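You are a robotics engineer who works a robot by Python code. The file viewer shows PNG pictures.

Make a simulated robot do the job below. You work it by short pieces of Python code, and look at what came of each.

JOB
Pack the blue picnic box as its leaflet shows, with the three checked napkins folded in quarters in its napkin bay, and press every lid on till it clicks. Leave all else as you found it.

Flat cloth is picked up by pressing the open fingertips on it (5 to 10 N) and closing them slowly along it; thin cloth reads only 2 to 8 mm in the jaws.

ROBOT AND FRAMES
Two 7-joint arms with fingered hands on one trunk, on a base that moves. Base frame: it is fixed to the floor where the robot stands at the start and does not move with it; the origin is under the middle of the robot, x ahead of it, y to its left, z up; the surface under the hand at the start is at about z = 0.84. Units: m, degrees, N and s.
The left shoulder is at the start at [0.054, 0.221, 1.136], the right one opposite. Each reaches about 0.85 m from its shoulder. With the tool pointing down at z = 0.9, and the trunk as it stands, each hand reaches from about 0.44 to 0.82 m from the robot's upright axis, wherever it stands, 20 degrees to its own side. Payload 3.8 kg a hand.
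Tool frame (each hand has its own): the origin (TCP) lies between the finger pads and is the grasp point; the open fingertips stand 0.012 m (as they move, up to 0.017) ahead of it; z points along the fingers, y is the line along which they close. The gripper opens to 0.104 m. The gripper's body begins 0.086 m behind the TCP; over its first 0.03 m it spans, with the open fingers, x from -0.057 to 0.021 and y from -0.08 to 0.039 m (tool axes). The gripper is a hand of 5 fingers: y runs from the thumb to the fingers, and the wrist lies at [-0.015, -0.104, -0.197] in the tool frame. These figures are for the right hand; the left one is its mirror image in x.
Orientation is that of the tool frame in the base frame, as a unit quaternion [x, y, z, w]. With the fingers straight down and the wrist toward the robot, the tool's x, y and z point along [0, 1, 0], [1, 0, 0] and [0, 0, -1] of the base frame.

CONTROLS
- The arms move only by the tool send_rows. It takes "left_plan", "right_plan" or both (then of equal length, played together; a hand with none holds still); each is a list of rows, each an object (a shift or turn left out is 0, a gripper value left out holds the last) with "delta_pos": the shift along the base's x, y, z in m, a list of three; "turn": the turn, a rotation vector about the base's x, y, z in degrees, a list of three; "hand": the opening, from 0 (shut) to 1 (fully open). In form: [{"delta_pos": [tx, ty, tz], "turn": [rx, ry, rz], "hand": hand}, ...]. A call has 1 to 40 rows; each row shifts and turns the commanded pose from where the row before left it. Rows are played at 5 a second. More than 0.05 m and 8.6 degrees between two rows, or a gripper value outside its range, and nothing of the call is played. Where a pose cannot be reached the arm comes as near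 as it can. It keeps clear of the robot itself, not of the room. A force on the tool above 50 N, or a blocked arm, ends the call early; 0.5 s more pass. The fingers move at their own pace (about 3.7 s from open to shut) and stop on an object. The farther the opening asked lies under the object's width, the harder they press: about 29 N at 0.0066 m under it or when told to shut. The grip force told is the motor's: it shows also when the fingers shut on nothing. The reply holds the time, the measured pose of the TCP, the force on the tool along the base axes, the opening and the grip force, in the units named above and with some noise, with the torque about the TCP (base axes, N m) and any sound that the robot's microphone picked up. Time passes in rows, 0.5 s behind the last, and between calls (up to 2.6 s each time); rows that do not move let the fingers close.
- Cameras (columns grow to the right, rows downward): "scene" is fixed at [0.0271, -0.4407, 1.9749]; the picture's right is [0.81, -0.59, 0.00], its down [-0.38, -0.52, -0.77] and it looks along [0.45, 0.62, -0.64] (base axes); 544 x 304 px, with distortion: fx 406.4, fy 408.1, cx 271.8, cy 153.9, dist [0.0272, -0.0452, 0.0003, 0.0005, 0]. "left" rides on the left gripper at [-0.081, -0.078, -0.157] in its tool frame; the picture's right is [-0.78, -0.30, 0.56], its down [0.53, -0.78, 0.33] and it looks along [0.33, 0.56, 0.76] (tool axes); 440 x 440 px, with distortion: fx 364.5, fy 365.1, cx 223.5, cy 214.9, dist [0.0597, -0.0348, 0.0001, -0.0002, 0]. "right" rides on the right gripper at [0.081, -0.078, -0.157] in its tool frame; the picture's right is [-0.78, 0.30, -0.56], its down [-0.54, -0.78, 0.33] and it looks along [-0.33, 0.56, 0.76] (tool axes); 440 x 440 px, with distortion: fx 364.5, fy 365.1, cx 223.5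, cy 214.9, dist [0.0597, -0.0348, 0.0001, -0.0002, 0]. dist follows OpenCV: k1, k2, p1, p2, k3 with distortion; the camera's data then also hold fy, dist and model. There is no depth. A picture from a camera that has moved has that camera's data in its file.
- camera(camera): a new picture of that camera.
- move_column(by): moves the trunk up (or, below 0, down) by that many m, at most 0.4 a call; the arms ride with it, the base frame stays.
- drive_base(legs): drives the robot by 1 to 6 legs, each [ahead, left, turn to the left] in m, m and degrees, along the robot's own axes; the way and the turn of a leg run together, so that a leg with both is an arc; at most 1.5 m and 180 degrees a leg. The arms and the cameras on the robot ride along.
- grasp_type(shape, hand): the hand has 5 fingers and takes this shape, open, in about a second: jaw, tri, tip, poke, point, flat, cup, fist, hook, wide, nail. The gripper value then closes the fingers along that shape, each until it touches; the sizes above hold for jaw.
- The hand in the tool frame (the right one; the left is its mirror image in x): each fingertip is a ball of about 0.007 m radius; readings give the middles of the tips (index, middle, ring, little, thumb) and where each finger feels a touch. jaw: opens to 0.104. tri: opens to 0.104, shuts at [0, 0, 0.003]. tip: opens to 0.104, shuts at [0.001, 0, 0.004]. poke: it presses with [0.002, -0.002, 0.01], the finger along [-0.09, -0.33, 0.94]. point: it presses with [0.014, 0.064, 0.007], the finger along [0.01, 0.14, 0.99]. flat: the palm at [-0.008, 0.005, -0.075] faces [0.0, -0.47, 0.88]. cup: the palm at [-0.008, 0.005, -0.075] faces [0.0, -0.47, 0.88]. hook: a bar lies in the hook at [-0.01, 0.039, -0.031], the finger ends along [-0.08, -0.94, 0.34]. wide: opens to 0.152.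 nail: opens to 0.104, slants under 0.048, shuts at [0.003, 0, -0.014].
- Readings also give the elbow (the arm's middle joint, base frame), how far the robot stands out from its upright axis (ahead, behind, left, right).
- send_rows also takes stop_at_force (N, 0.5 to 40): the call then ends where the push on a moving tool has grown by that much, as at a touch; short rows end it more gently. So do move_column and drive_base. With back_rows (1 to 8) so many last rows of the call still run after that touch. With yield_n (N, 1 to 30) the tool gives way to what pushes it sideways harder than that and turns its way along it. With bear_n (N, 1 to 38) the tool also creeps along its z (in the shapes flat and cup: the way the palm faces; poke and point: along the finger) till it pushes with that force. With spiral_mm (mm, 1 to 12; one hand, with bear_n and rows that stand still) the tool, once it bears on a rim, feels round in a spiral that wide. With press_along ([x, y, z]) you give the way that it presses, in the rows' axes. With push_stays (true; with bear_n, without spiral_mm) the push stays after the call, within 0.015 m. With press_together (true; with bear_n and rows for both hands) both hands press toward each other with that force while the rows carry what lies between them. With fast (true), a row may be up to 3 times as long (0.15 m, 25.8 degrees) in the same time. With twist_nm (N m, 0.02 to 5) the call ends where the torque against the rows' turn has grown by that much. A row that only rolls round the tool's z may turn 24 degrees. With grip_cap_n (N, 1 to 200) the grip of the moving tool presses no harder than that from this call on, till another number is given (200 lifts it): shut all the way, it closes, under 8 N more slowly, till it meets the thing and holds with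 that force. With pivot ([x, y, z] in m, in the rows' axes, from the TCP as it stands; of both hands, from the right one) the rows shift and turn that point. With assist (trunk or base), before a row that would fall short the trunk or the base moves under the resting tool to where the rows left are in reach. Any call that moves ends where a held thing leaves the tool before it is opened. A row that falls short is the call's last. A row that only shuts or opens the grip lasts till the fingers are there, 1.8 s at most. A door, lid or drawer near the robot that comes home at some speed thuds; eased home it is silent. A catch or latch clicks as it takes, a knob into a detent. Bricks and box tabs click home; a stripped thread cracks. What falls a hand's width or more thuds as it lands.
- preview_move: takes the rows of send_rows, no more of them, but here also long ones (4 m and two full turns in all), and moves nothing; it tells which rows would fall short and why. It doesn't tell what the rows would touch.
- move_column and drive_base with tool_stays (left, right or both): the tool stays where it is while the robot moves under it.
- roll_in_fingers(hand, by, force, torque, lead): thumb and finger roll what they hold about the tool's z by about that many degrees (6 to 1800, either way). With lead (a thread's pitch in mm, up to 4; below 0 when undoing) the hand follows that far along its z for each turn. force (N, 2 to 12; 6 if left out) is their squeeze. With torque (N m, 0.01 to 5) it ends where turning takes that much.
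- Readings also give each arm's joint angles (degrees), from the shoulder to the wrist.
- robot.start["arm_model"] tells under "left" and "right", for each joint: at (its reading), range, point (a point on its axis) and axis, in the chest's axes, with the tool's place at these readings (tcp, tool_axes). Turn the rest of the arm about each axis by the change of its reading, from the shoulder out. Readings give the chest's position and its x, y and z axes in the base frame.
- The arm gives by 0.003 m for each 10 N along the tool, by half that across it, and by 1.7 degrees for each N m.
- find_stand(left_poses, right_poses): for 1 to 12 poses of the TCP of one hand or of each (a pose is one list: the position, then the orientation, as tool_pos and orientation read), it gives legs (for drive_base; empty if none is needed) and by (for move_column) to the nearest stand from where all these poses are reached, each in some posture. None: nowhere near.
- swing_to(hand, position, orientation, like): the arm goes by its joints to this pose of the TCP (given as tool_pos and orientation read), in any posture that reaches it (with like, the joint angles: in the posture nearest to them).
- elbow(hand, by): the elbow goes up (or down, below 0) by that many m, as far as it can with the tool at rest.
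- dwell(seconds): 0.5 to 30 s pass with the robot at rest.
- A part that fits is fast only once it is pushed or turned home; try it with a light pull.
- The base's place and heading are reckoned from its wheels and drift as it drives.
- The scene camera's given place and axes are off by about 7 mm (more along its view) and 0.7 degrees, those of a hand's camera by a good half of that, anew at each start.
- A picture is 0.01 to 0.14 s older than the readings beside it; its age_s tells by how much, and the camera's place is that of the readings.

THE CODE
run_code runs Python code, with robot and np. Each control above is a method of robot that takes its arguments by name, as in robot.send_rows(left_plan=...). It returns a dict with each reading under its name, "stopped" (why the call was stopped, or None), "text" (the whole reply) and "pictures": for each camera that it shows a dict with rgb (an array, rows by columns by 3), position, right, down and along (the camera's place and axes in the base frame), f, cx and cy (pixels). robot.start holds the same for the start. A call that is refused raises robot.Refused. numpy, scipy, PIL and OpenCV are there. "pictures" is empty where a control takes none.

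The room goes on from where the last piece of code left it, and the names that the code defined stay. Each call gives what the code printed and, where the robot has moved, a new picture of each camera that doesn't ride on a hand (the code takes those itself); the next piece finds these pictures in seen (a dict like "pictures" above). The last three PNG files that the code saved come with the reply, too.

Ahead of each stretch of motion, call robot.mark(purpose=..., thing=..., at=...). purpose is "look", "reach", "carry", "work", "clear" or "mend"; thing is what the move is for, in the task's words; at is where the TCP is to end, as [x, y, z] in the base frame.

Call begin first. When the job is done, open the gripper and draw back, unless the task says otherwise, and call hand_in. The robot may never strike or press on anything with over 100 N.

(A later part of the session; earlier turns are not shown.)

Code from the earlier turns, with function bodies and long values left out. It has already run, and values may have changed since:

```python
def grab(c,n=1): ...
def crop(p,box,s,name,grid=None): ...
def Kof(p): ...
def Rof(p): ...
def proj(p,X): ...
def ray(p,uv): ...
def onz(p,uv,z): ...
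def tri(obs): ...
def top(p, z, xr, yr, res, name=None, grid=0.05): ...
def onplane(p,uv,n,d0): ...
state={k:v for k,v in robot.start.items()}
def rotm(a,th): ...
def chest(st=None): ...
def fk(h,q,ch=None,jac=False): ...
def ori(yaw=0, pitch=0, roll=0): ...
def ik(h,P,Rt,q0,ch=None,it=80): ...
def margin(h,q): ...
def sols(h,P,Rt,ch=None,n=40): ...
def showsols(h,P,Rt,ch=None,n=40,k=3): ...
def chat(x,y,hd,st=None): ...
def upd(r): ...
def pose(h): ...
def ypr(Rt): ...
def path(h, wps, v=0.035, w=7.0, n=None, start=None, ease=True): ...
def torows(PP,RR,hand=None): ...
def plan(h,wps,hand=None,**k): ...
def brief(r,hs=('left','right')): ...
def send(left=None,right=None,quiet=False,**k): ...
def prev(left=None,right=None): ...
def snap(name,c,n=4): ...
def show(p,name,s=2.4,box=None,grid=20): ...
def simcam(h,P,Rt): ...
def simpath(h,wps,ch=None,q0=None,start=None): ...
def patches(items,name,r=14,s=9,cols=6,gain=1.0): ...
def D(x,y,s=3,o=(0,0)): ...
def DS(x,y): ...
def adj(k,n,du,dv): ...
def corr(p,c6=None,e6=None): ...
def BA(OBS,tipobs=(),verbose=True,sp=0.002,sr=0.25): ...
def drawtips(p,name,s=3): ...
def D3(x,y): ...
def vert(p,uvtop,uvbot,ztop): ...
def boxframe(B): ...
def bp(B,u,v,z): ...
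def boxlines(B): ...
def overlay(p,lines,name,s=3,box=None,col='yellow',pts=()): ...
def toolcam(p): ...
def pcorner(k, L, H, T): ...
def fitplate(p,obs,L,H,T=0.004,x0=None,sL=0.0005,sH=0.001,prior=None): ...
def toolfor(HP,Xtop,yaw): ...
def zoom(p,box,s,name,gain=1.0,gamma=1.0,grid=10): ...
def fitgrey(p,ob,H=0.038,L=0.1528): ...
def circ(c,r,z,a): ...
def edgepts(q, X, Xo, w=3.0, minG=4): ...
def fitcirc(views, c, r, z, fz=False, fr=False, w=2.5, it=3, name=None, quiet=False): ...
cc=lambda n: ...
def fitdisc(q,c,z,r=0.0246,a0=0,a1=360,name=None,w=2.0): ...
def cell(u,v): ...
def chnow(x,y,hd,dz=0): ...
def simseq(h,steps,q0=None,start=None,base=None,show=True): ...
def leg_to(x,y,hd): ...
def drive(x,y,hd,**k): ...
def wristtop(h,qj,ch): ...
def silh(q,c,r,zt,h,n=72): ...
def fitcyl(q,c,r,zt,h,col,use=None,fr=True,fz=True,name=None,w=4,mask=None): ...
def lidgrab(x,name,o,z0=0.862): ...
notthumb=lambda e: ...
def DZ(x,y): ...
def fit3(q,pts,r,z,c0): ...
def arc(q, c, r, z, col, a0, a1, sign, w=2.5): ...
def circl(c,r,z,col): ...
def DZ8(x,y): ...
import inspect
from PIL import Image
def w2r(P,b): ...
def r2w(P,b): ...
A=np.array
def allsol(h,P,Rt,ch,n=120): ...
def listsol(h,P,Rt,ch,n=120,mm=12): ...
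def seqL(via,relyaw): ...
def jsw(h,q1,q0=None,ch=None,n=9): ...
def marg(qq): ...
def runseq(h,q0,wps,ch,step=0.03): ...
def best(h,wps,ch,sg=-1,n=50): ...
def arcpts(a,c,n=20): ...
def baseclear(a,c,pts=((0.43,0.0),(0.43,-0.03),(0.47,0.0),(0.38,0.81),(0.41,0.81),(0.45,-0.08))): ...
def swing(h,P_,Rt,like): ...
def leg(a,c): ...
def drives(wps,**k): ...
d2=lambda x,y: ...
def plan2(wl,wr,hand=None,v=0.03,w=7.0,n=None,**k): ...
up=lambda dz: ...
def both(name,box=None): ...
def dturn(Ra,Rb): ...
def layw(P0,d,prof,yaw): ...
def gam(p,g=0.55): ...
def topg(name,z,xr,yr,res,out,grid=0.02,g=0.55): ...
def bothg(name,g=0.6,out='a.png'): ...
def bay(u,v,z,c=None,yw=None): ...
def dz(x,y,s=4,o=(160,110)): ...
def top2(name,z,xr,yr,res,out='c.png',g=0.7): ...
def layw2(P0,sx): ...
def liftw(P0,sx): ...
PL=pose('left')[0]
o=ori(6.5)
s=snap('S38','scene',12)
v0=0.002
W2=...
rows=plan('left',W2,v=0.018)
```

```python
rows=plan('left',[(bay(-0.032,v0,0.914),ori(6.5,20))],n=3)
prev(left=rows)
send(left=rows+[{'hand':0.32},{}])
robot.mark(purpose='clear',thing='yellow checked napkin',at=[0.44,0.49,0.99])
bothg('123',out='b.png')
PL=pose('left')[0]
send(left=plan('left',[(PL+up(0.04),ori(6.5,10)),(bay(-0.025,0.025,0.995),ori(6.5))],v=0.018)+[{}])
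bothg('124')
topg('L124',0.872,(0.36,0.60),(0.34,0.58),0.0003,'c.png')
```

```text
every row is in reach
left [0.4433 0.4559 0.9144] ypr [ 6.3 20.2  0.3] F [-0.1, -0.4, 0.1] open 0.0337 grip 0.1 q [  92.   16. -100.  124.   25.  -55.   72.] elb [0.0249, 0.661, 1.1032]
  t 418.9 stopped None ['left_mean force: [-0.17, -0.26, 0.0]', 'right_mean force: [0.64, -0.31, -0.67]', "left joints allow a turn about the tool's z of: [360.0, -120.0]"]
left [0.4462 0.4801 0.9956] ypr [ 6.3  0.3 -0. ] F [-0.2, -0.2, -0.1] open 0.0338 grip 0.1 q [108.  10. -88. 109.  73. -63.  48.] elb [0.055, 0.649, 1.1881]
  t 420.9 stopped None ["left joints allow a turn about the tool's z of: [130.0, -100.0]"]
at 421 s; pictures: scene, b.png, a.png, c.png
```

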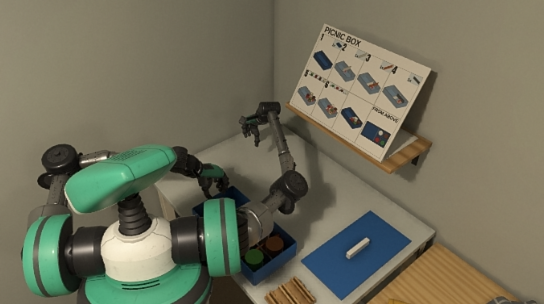

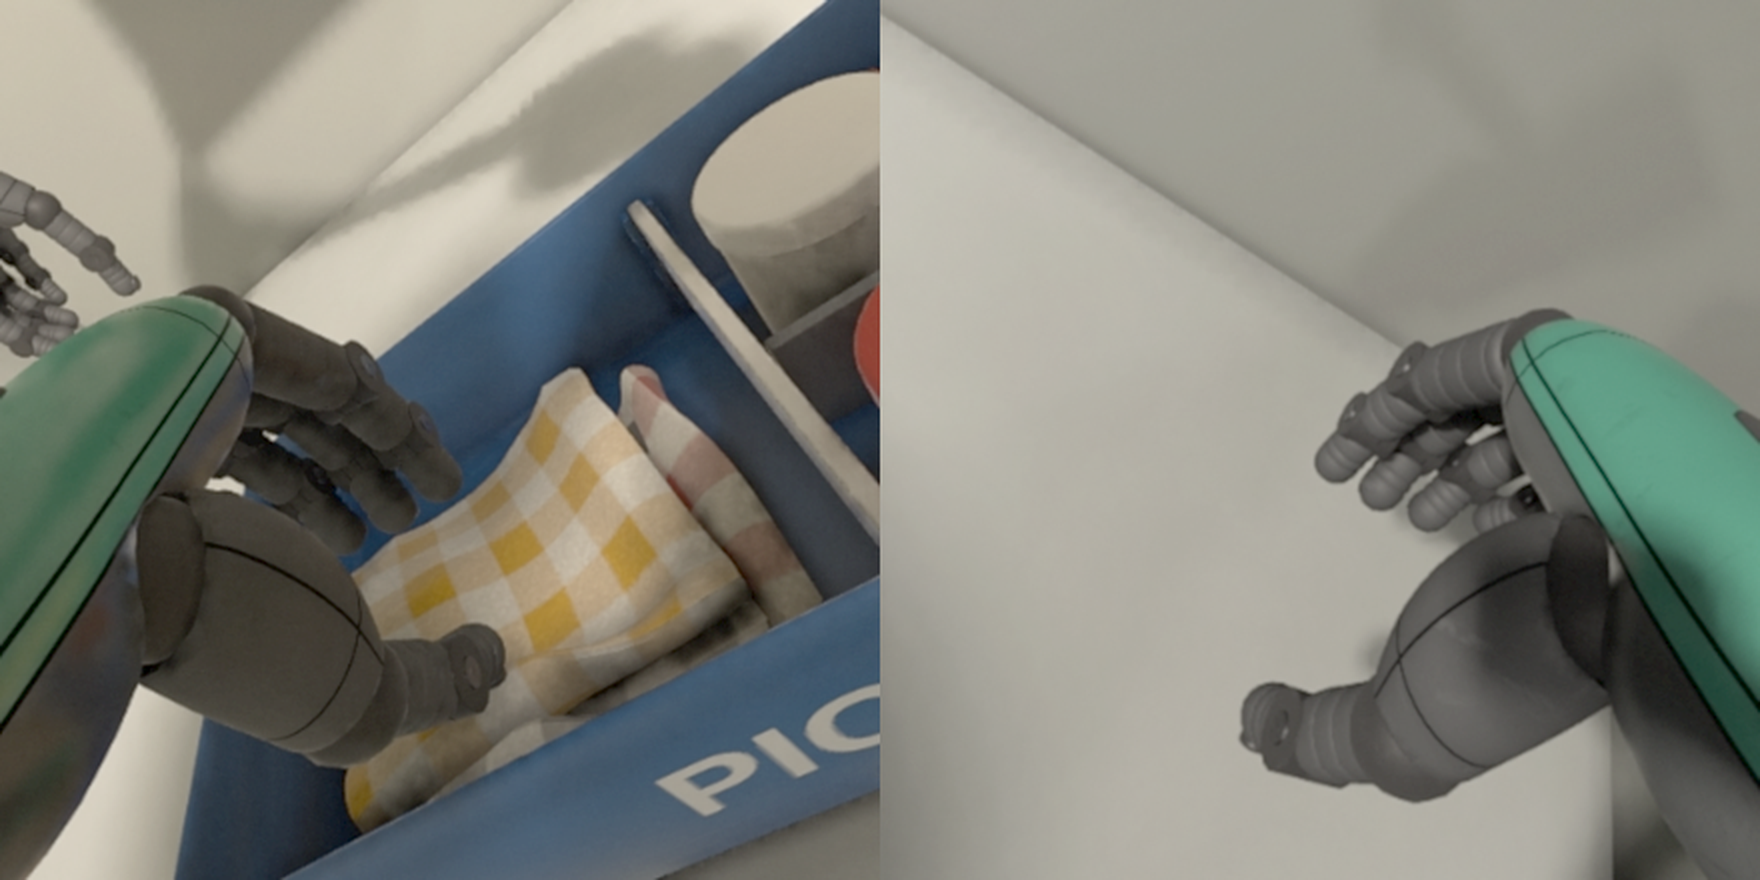

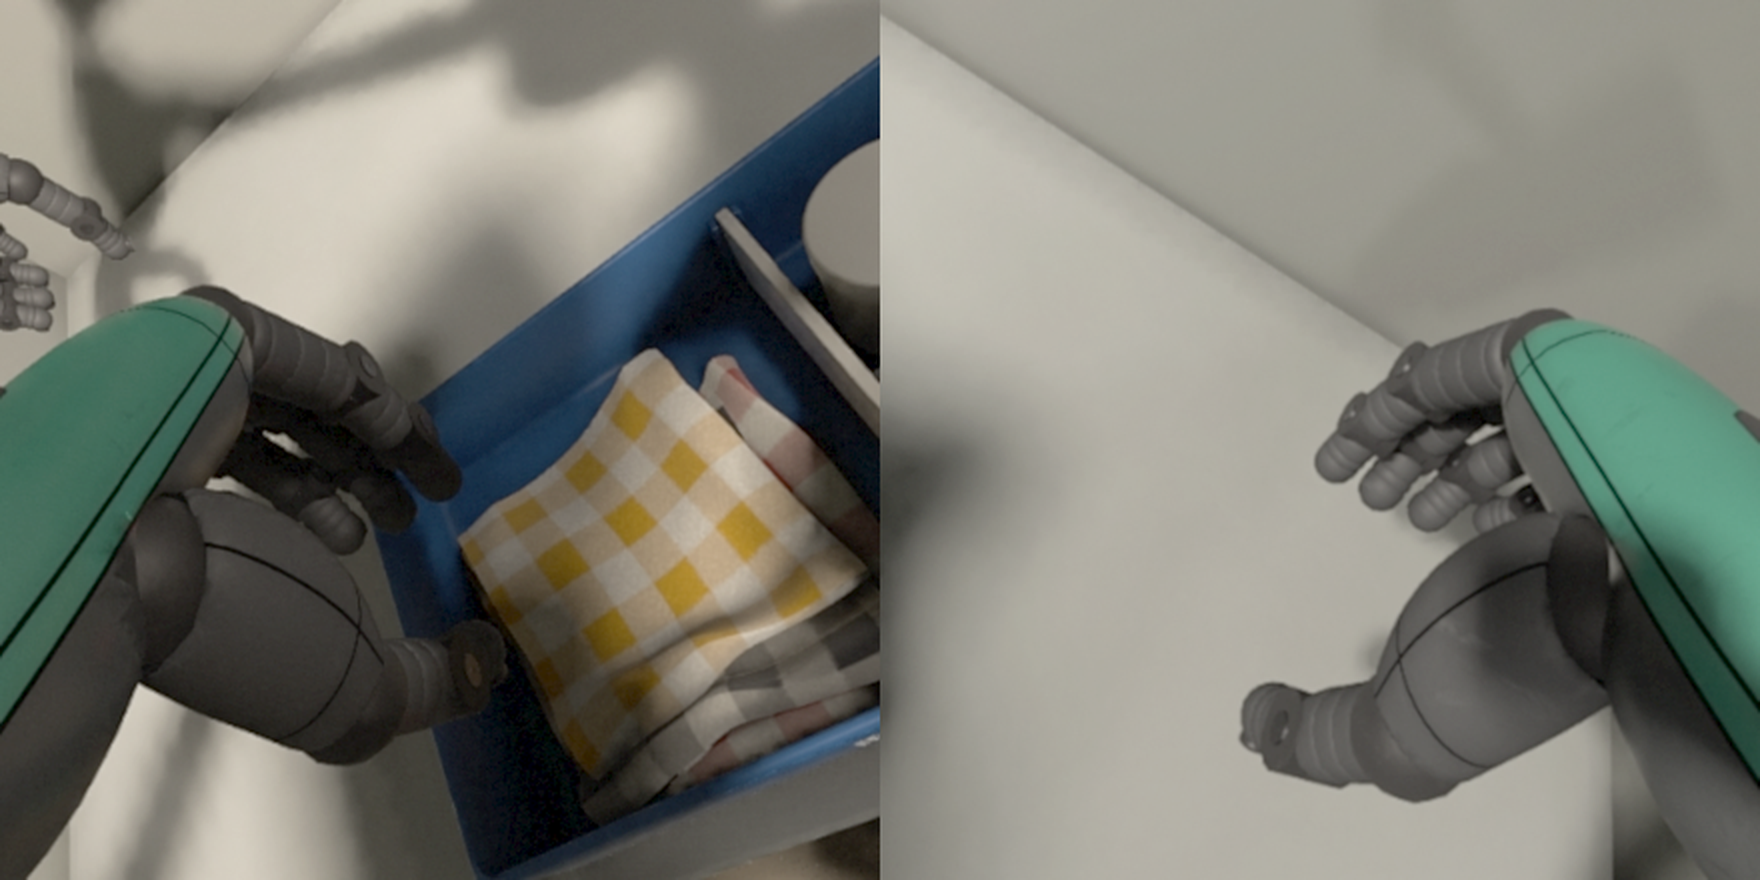

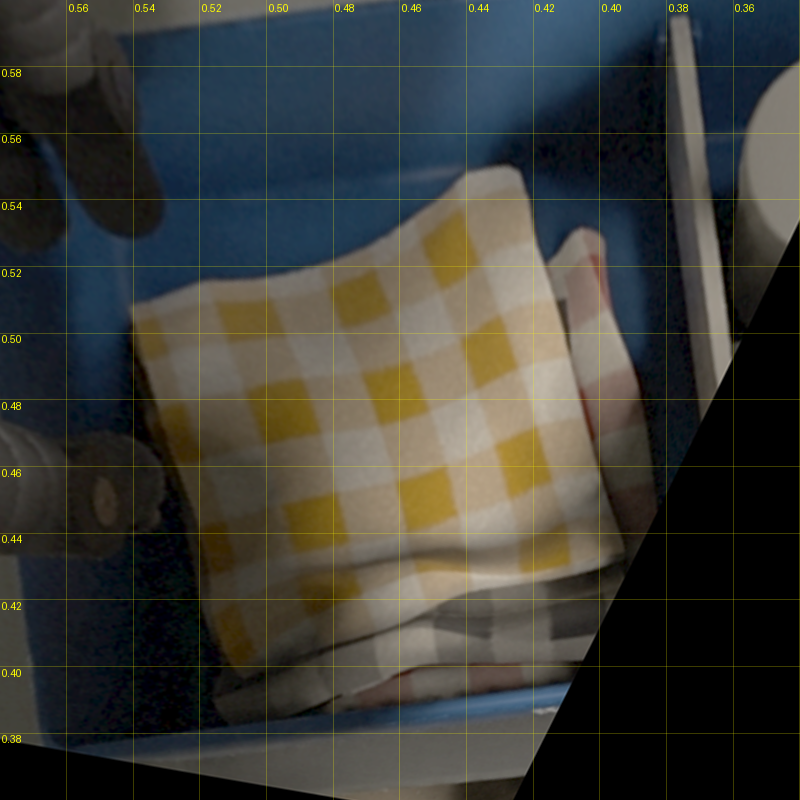

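```python
pairs=[((578,369),(655,350)),((540,408),(630,388)),((583,452),(682,441)),((632,517),(740,504)),((657,553),(773,533)),((620,590),(750,560)),((565,587),(686,558)),((582,625),(708,590)),((536,655),(675,615)),((745,585),(866,570)),((672,597),(808,575)),((520,522),(630,495)),((440,562),(565,540)),((638,366),(722,356))]
for a_,b_ in pairs:
    t=tri([(cc('L123'),d2(*a_)),(cc('L124'),d2(*b_))]); print(t)
```

```text
(array([0.5533, 0.4268, 0.8629]), [0.0008, 0.0008])
(array([0.5393, 0.4431, 0.8668]), [0.0015, 0.0015])
(array([0.5072, 0.4312, 0.8649]), [0.0001, 0.0001])
(array([0.4748, 0.4214, 0.861 ]), [0.0001, 0.0001])
(array([0.4596, 0.4161, 0.8603]), [0.0008, 0.0008])
(array([0.4523, 0.4284, 0.8617]), [0.0018, 0.0018])
(array([0.464 , 0.4497, 0.8572]), [0.0003, 0.0003])
(array([0.4499, 0.4469, 0.8554]), [0.0002, 0.0002])
(array([0.4444, 0.462 , 0.8585]), [0.0006, 0.0006])
(array([0.4349, 0.3942, 0.8669]), [0.0008, 0.0008])
(array([0.4389, 0.4118, 0.8684]), [0.0016, 0.0016])
(array([0.4966, 0.4617, 0.8597]), [0.0013, 0.0013])
(array([0.4866, 0.4916, 0.8695]), [0.0003, 0.0003])
(array([0.5341, 0.4034, 0.8648]), [0.0009, 0.0009])
at 421 s; pictures: none, as the robot has not moved
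```

```python
LC=A([0.789,0.115,0]); BXC=A([0.4836,0.377,0])
def at(c,z,dx=0,dy=0): return A([c[0]+dx,c[1]+dy,z])
WL1=[(A([0.72,0.40,0.975]),ori(92)),(at(LC,0.95,-0.02,-0.0),ori(96.5)),(at(LC,0.863),ori(96.5)),(at(LC,0.945,-0.01),ori(96.5))]
for name,Wp in (('ccw',[(A([0.68,0.26,0.95]),ori(140)),(A([0.56,0.36,0.95]),ori(180)),(at(BXC,0.95),ori(186.5)),(at(BXC,0.925),ori(186.5))]),
                ('cw',[(A([0.68,0.26,0.95]),ori(50)),(at(BXC,0.95),ori(6.5))])):
    m,e,els,qs=runseq('right',state['right_joint angles'],WL1+Wp,None); print(name,m,e); print(np.round(qs)); print(els.min(0),els.max(0))
listsol('right',at(LC,0.863),ori(96.5),None,mm=8)
print()
listsol('right',at(BXC,0.93),ori(186.5),None,mm=8)
```

```text
ccw 12.65194093270452 0.00015174714695449763
[[ 48. 116. -50. 109. 130. -47. -40.]
 [ 72. 134. -86.  90. 148. -71. -90.]
 [ 77. 125. -99.  82. 148. -65. -98.]
 [ 72. 132. -87.  87. 147. -72. -91.]
 [ 70. 121. -73. 106. 140. -81. -97.]
 [ 68.  99. -61. 119. 130. -91. -96.]
 [ 69.  93. -59. 129. 129. -87. -87.]
 [ 67.  93. -62. 129. 126. -84. -89.]]
[ 0.4831 -0.0575  1.0681] [0.6337 0.2638 1.2421]
cw 0.0 0.07903637043414637
[[ 48. 116. -50. 109. 130. -47. -40.]
 [ 72. 134. -86.  90. 148. -71. -90.]
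 [ 77. 125. -99.  82. 148. -65. -98.]
 [ 72. 132. -87.  87. 147. -72. -91.]
 [ 71. 147. -78. 138.  97. -34.  10.]
 [-12. 144.  26. 144.  98. -78. 135.]]
[ 0.4231 -0.0763  1.0681] [0.6337 0.2638 1.3828]
   right [ -24.   42.   77.   82.   83. -106.  -79.] m 9 elb [0.5  0.   0.97]
   right [ 143.  135. -104.   82.   94.  -98.  -78.] m 12 elb [ 0.49 -0.03  1.  ]
   right [-50.  47.  75.  82. 104. -90. -80.] m 16 elb [ 0.49 -0.05  1.04]
   right [ 127.  133. -105.   82.  107.  -88.  -80.] m 14 elb [ 0.49 -0.05  1.05]
   right [  82.  126. -100.   82.  144.  -66.  -96.] m 20 elb [ 0.51 -0.05  1.18]
   right [ 115.   45.  105.   82.  -91. -100. -156.] m 15 elb [0.63 0.25 1.19]
   right [ 78. 125. -99.  82. 147. -65. -97.] m 17 elb [ 0.52 -0.05  1.19]
   right [ 136.   49.  105.   82. -108.  -87. -154.] m 18 elb [0.62 0.21 1.24]
   right [  -7.  126.  -79.   82. -137.  -69. -142.] m 21 elb [0.59 0.12 1.28]
   right [ 153.  137. -104.   82.  -94.  104.  102.] m 10 elb [ 0.5  -0.    0.98]
   right [-41.  45.  75.  82. -82.  95. 101.] m 20 elb [ 0.49 -0.03  1.01]
   right [ 128.  133. -105.   82.  -74.   88.  100.] m 14 elb [ 0.49 -0.05  1.05]
   right [-57.  48.  75.  82. -70.  85.  99.] m 9 elb [ 0.49 -0.05  1.06]
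   right [ 108.  129. -104.   82.  -58.   77.   95.] m 18 elb [ 0.5  -0.06  1.11]
   right [107.  43. 104.  82.  96. 106.  24.] m 9 elb [0.63 0.27 1.16]
   right [ 78. 125. -99.  82. -33.  65.  83.] m 22 elb [ 0.52 -0.05  1.19]
   right [116.  45. 105.  82.  88.  99.  24.] m 16 elb [0.63 0.25 1.19]
   right [-54. 133. -75.  82.  81.  93.  25.] m 12 elb [0.63 0.24 1.21]
   right [ 65. 124. -97.  82. -21.  62.  76.] m 23 elb [ 0.53 -0.03  1.21]
   right [-49. 132. -75.  82.  76.  90.  25.] m 15 elb [0.62 0.22 1.23]
   right [ 47. 124. -92.  82.  -5.  60.  66.] m 23 elb [ 0.54 -0.    1.25]
   right [141.  49. 105.  82.  68.  84.  27.] m 29 elb [0.62 0.2  1.25]
   right [ 45. 123. -92.  82.  -3.  60.  65.] m 24 elb [0.55 0.   1.25]
   right [147.  51. 104.  82.  63.  81.  29.] m 23 elb [0.62 0.18 1.26]
   right [ 36. 123. -89.  82.   6.  60.  59.] m 24 elb [0.55 0.02 1.26]
   right [150.  51. 104.  82.  61.  79.  29.] m 20 elb [0.61 0.18 1.26]
   right [-25. 128. -77.  82.  57.  77.  31.] m 19 elb [0.61 0.17 1.27]
   right [ 29. 124. -88.  82.  11.  61.  56.] m 23 elb [0.56 0.03 1.27]
   right [-23. 128. -77.  82.  55.  76.  32.] m 19 elb [0.61 0.16 1.27]
   right [ 26. 124. -87.  82.  14.  61.  54.] m 23 elb [0.56 0.04 1.27]
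   right [159.  52. 103.  82.  54.  75.  32.] m 11 elb [0.61 0.16 1.27]
   right [-14. 127. -78.  82.  48.  72.  35.] m 20 elb [0.6  0.14 1.28]
   right [ 12. 124. -83.  82.  26.  63.  47.] m 23 elb [0.58 0.07 1.28]

   right [ -6.  80.  17. 129. 120. -94. -83.] m 15 elb [0.61 0.08 1.09]
   right [-26.  85.  34. 129. 123. -89. -86.] m 15 elb [0.62 0.08 1.12]
   right [ 132.   93. -125.  129.  125.  -87.  -87.] m 15 elb [0.62 0.08 1.13]
   right [-48.  87.  55. 129. 125. -87. -87.] m 15 elb [0.62 0.08 1.13]
   right [ 129.   93. -122.  129.  125.  -87.  -87.] m 15 elb [0.62 0.08 1.13]
   right [ 96.  93. -89. 129. 126. -86. -88.] m 15 elb [0.62 0.08 1.14]
   right [ 70.  93. -65. 129. 126. -85. -88.] m 15 elb [0.62 0.08 1.14]
   right [ 50.  94. -45. 129. 127. -84. -89.] m 15 elb [0.62 0.08 1.15]
   right [ 28.  97. -24. 129. 129. -82. -91.] m 15 elb [0.62 0.08 1.17]
   right [  4.  69.  11. 129. -66. 103. 102.] m 12 elb [0.6  0.09 1.04]
   right [-21.  85.  29. 129. -57.  90.  95.] m 15 elb [0.62 0.08 1.11]
   right [ 132.   93. -125.  129.  -55.   87.   93.] m 15 elb [0.62 0.08 1.13]
   right [-58.  87.  65. 129. -55.  87.  93.] m 8 elb [0.62 0.08 1.13]
   right [ 116.   93. -109.  129.  -55.   87.   93.] m 15 elb [0.62 0.08 1.13]
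   right [ 75.  93. -69. 129. -54.  85.  92.] m 15 elb [0.62 0.08 1.14]
   right [ 50.  94. -45. 129. -53.  84.  91.] m 15 elb [0.62 0.08 1.15]
   right [ 16. 102. -14. 129. -47.  78.  85.] m 15 elb [0.61 0.08 1.2 ]
   right [  3. 126. -11. 129. -27.  64.  67.] m 15 elb [0.58 0.13 1.3 ]
at 421 s; pictures: none, as the robot has not moved
```

```python
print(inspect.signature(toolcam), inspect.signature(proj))
q0c=cc('L124'); P0,R0=pose('left')
Rc=R0.T@np.array([q0c['right'],q0c['down'],q0c['along']]).T; tc=R0.T@(A(q0c['position'])-P0)
def hypo(P_,Rt):
    q=dict(q0c); M=Rt@Rc; q['position']=P_+Rt@tc; q['right'],q['down'],q['along']=M[:,0],M[:,1],M[:,2]; return q
def boxpt(u,v,z,c=BXC,yw=6.5): return bay(u,v,z,c,yw)
from PIL import ImageDraw
def vis(P_,Rt):
    q=hypo(P_,Rt); im=Image.new('RGB',(440,440),'white'); d_=ImageDraw.Draw(im)
    for z,col in ((0.911,'blue'),(0.845,'gray')):
        cs=[(-.092,.177),(.092,.177),(.092,-.177),(-.092,-.177),(-.092,.177)]
        pts=np.concatenate([np.linspace(boxpt(*a_,z),boxpt(*b_,z),20) for a_,b_ in zip(cs[:-1],cs[1:])])
        uv=proj(q,pts); ok=((pts-q['position'])@q['along'])/np.linalg.norm(pts-q['position'],axis=1)>0.68
        for (u,v),k in zip(uv,ok):
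            if k: d_.ellipse([u-2,v-2,u+2,v+2],fill=col)
    d_.polygon([(0,200),(60,155),(100,143),(190,175),(232,235),(255,330),(190,380),(70,345),(35,440),(0,440)],outline='green')
    d_.text((5,5),str(np.round(P_,2))+str(np.round(ypr(Rt))),fill='black'); return im
cands=[(A([0.37,0.62,0.98]),ori(-60)),(A([0.35,0.60,1.0]),ori(-60,15)),(A([0.33,0.60,0.98]),ori(-45,15)),(A([0.40,0.64,1.0]),ori(-75,15)),(A([0.30,0.56,0.98]),ori(-30,15)),(A([0.33,0.63,1.0]),ori(-55,22))]
im=Image.new('RGB',(1320,880))
for i,c_ in enumerate(cands):
    im.paste(vis(*c_),(440*(i%3),440*(i//3)))
    m,e,els,qs=runseq('left',state['left_joint angles'],[c_],None); print(i,m,e,np.round(qs[-1]),np.round(els[-1],2))
im.save('a.png')
```

```text
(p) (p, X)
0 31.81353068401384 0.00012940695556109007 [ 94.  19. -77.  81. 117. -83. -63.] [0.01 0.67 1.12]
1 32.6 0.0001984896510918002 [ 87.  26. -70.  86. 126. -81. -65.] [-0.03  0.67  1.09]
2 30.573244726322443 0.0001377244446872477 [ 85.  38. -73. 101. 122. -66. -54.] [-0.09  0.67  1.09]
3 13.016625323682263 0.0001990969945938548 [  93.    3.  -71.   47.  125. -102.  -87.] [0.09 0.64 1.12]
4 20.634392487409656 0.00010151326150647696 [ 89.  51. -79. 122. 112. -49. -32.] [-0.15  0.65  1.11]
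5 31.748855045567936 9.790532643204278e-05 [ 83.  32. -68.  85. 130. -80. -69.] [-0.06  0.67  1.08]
at 421 s; pictures: a.png
```

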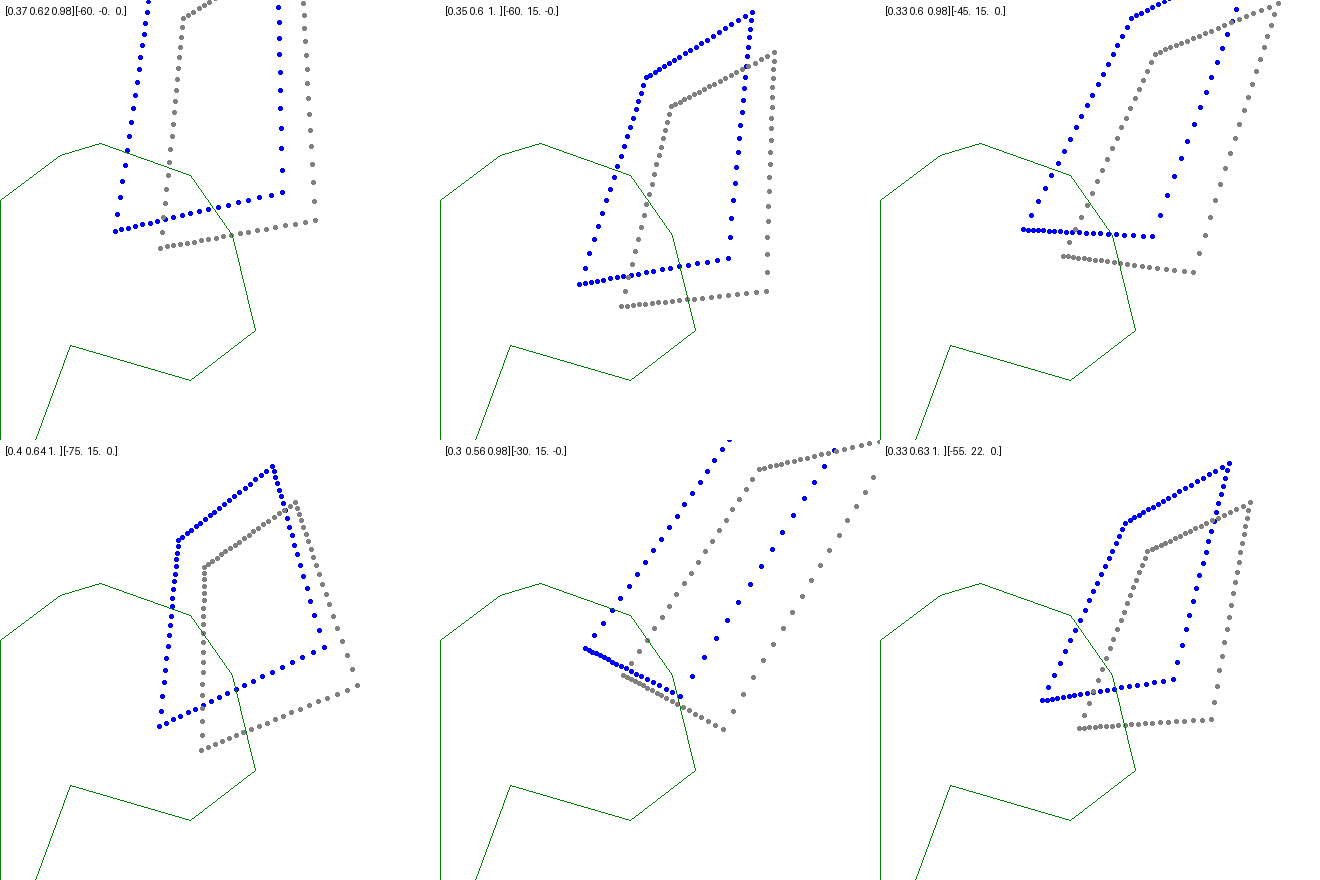

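```python
robot.mark(purpose='reach',thing='box lid',at=[0.789,0.115,0.863])
r=robot.grasp_type(shape='tri',hand='right'); upd(r)
wr=[(A([0.72,0.40,0.975]),ori(92)),(at(LC,0.955,-0.015,0.0),ori(96.5))]
rr=plan('right',wr,hand=0.5,v=0.035)
rl=plan('left',[(A([0.35,0.615,1.0]),ori(-62,18))],n=len(rr))
print(len(rr)); prev(left=rl,right=rr)
send(left=rl+[{}],right=rr+[{}])
bothg('125',g=0.7)
```

```text
19
every row is in reach
left [0.3496 0.6155 1.0009] ypr [-61.9  17.8  -0.1] F [0.1, -0.3, -0.1] open 0.0338 grip 0.0 q [ 85.  24. -68.  80. 127. -86. -70.] elb [-0.0189, 0.667, 1.0861]
right [0.7736 0.1143 0.9548] ypr [96.5  0.2 -0. ] F [0.6, -0.4, -0.7] open 0.0517 grip 0.0 q [ 78. 133. -86.  88. 142. -74. -87.] elb [0.484, -0.0631, 1.2051]
  t 426.1 stopped None ["left joints allow a turn about the tool's z of: [100.0, -260.0]", "right joints allow a turn about the tool's z of: [40.0, -110.0]"]
at 426 s; pictures: scene, a.png
```

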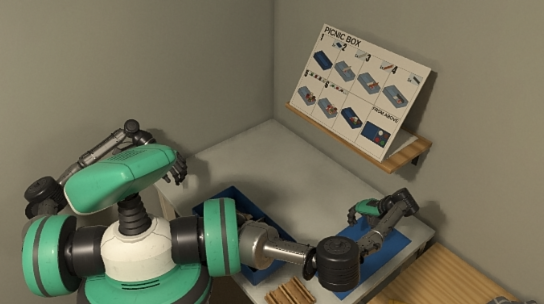

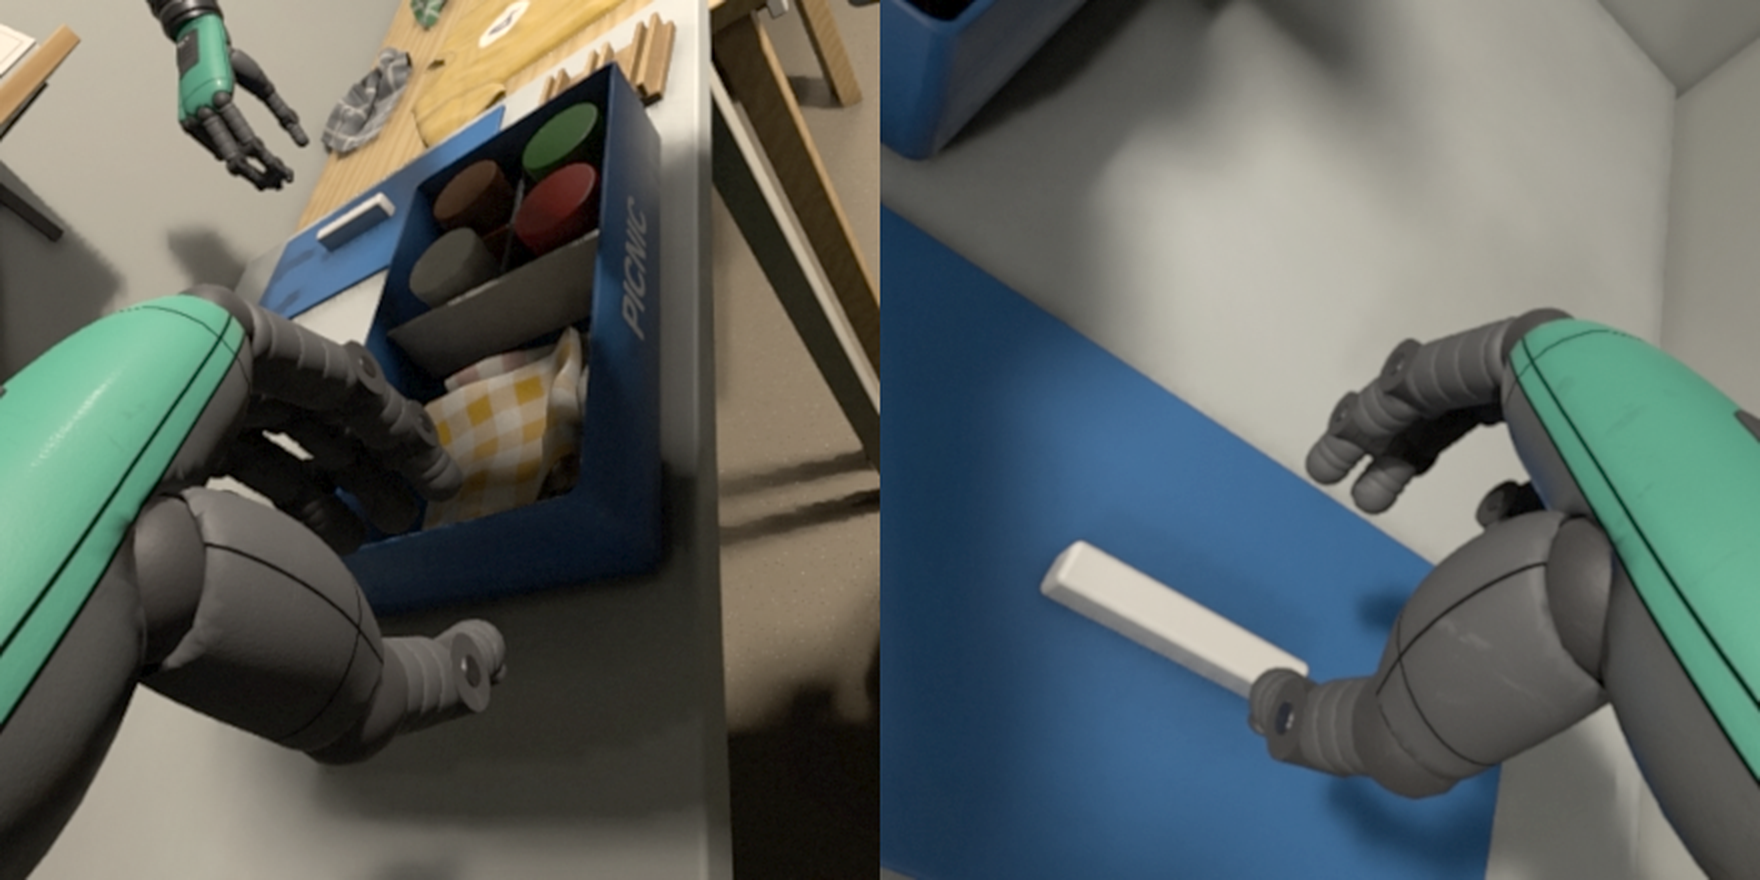

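```python
topg('R125',0.870,(0.70,0.88),(0.04,0.20),0.0002,'a.png',grid=0.01,g=0.9)
topg('R125',0.846,(0.58,1.0),(-0.02,0.28),0.0004,'b.png',grid=0.02,g=0.8)
zoom(gam(cc('L125'),0.55),(150,20,380,320),4,'c.png',gain=1.2,grid=20)
```

```text
at 426 s; pictures: a.png, b.png, c.png
```

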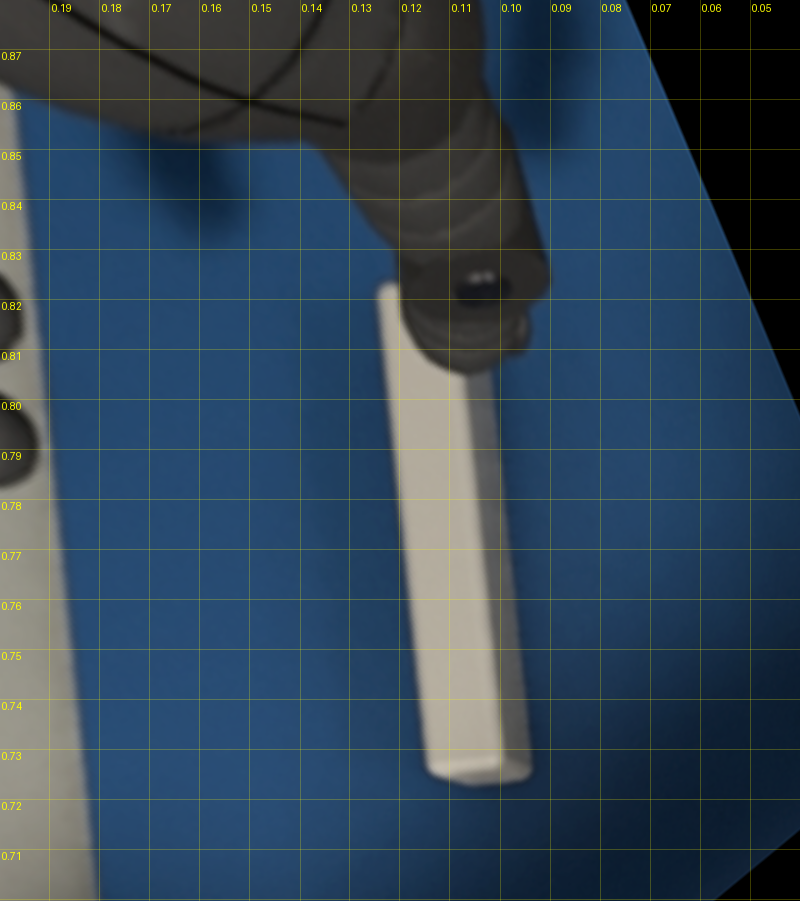

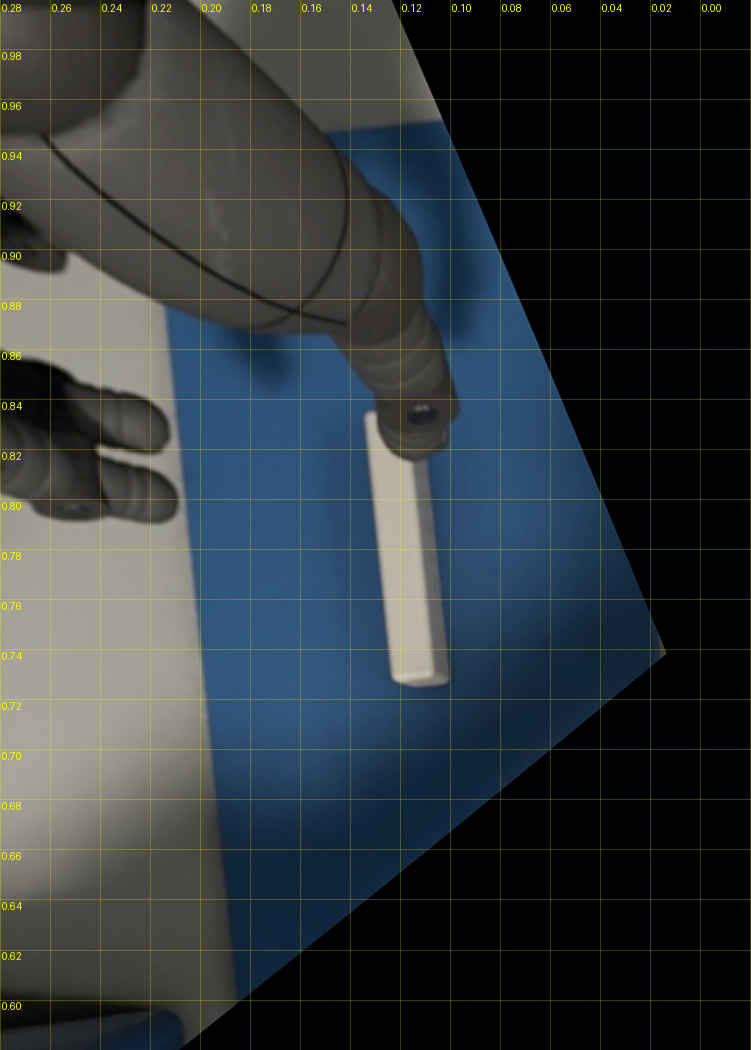

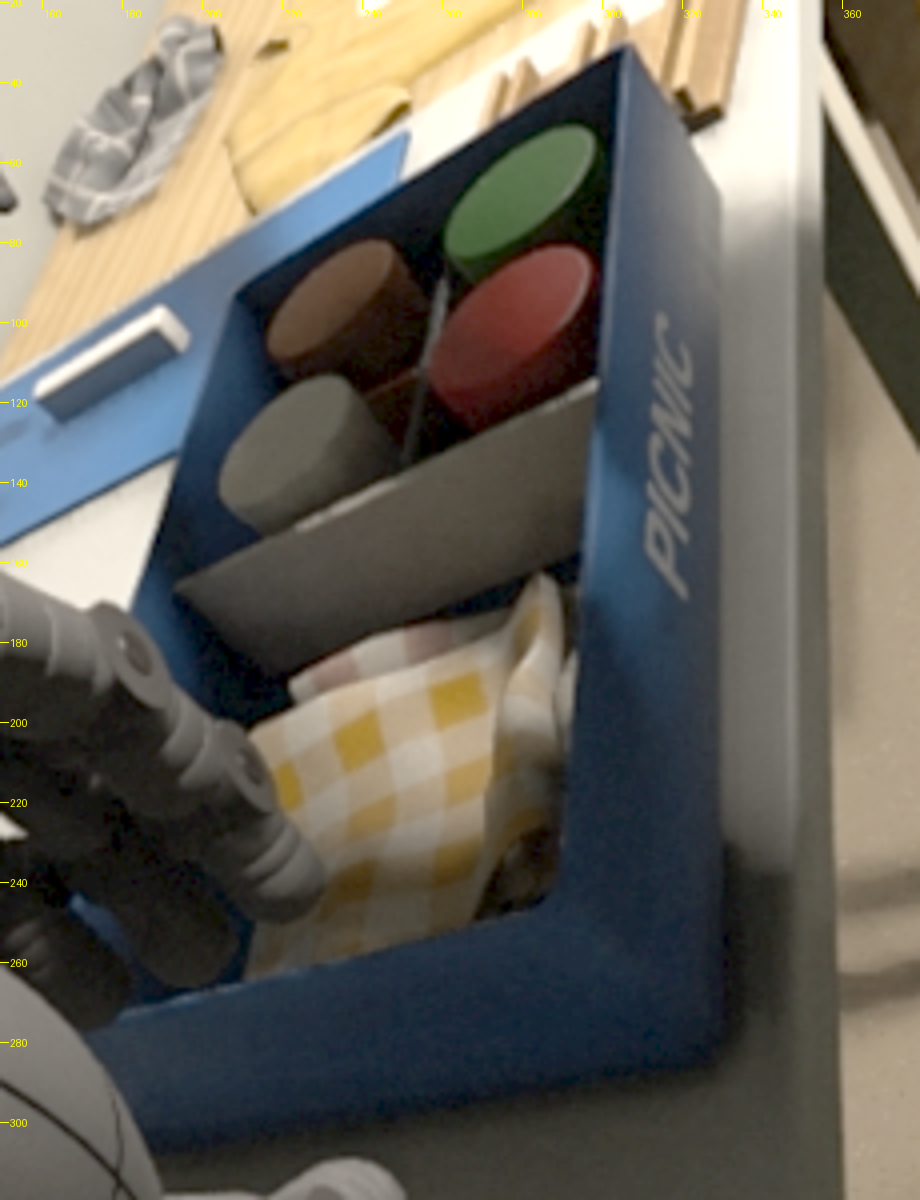

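```python
HC=A([0.7745,0.1118,0]); oH=ori(95.9,0.3)
robot.mark(purpose='reach',thing='box lid',at=[0.7745,0.1118,0.86])
rows=plan('right',[(at(HC,0.90),oH),(at(HC,0.866),oH)],hand=0.33,v=0.02)
prev(right=rows)
send(right=rows)
send(right=[{'delta_pos':[0,0,-0.003]}]*5+[{'delta_pos':[0,0,0.001]}],stop_at_force=2.5,back_rows=1)
bothg('126',g=0.7)
```

```text
every row is in reach
right [0.7752 0.1121 0.8653] ypr [96.   0.2  0.1] F [0.7, -0.3, -0.7] open 0.0348 grip 0.1 q [  84.  129. -101.   86.  142.  -66.  -94.] elb [0.4988, -0.0602, 1.175]
  t 427.9 stopped None ["right joints allow a turn about the tool's z of: [100.0, -110.0]"]
right [0.775  0.1127 0.8598] ypr [96.   0.1  0.1] F [0.7, -0.4, -0.8] open 0.0348 grip 0.1 q [  83.  128. -101.   86.  143.  -65.  -95.] elb [0.502, -0.058, 1.177]
  t 429.8 stopped None ["right joints allow a turn about the tool's z of: [100.0, -110.0]", 'a touch in row 4; it went on from row 6']
at 430 s; pictures: scene, a.png
```

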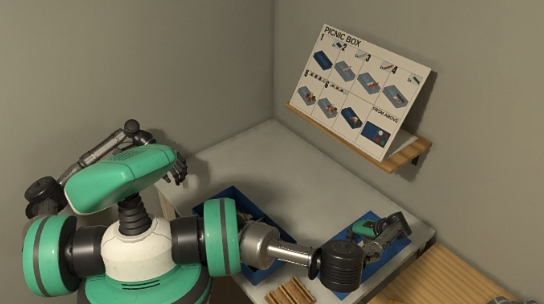

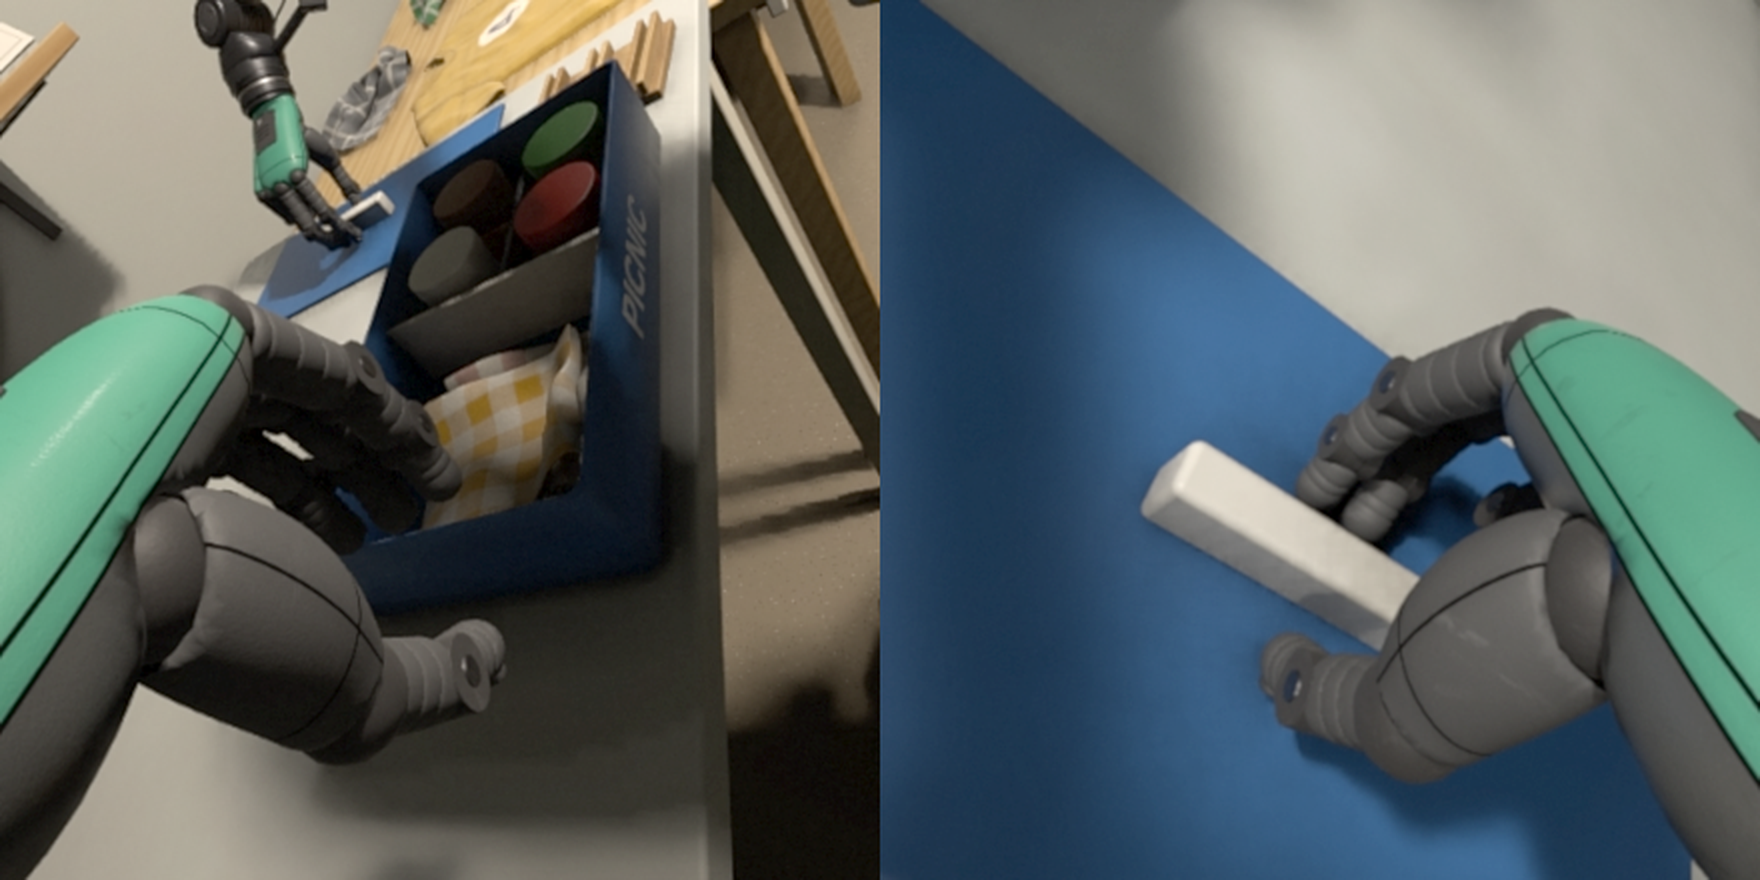

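```python
send(right=[{'hand':0.0},{}],grip_cap_n=22)
print(state['right_fingertips'])
snap('R127','right')
robot.mark(purpose='carry',thing='box lid',at=[0.4836,0.377,0.927])
PR,RR=pose('right')
send(right=plan('right',[(PR+up(0.03),RR),(PR+A([-0.01,0,0.085]),RR)],v=0.016))
print(state['right_ft_torque'],state['right_fingertips'])
bothg('128',g=0.7)
s=snap('S39','scene',8)
zoom(s,(280,160,440,300),7,'b.png',gain=1.2,grid=20)
```

```text
right [0.775  0.1118 0.8594] ypr [96.   0.2  0.1] F [0.7, -0.1, -1.0] open 0.0094 grip 22.2 q [  83.  129. -101.   86.  143.  -65.  -95.] elb [0.5009, -0.0581, 1.1768]
  t 432.4 stopped None ['left_mean force: [-0.17, -0.12, -0.13]', 'right_mean force: [0.69, -0.24, -0.77]', 'right_touch: [[0.0093, 0.0077, 0.0047], [-0.0081, 0.007, 0.0037], -, -, [0.0001, -0.0079, 0.0033]]', "right joints allow a turn about the tool's z of: [100.0, -110.0]"]
[[0.0093, 0.0121, 0.0034], [-0.008, 0.0118, 0.0033], [-0.025, -0.0061, -0.0649], [-0.0371, -0.0064, -0.0701], [0.0002, -0.0136, 0.003]]
right [0.7646 0.1121 0.9452] ypr [95.8  0.1  0.1] F [0.8, -0.3, -2.9] open 0.0092 grip 21.8 q [ 79. 135. -88.  91. 142. -73. -87.] elb [0.476, -0.0671, 1.204]
  t 434.5 stopped None ['right_touch: [[0.0094, 0.0079, 0.004], [-0.0073, 0.0088, 0.0044], -, -, [-0.0003, -0.0082, 0.0032]]', "right joints allow a turn about the tool's z of: [30.0, -110.0]"]
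[0.09, 0.13, 0.04] [[0.0093, 0.0121, 0.0034], [-0.007, 0.012, 0.0043], [-0.0254, -0.0044, -0.066], [-0.0369, -0.0048, -0.0717], [0.0002, -0.0136, 0.003]]
at 434 s; pictures: scene, a.png, b.png
```

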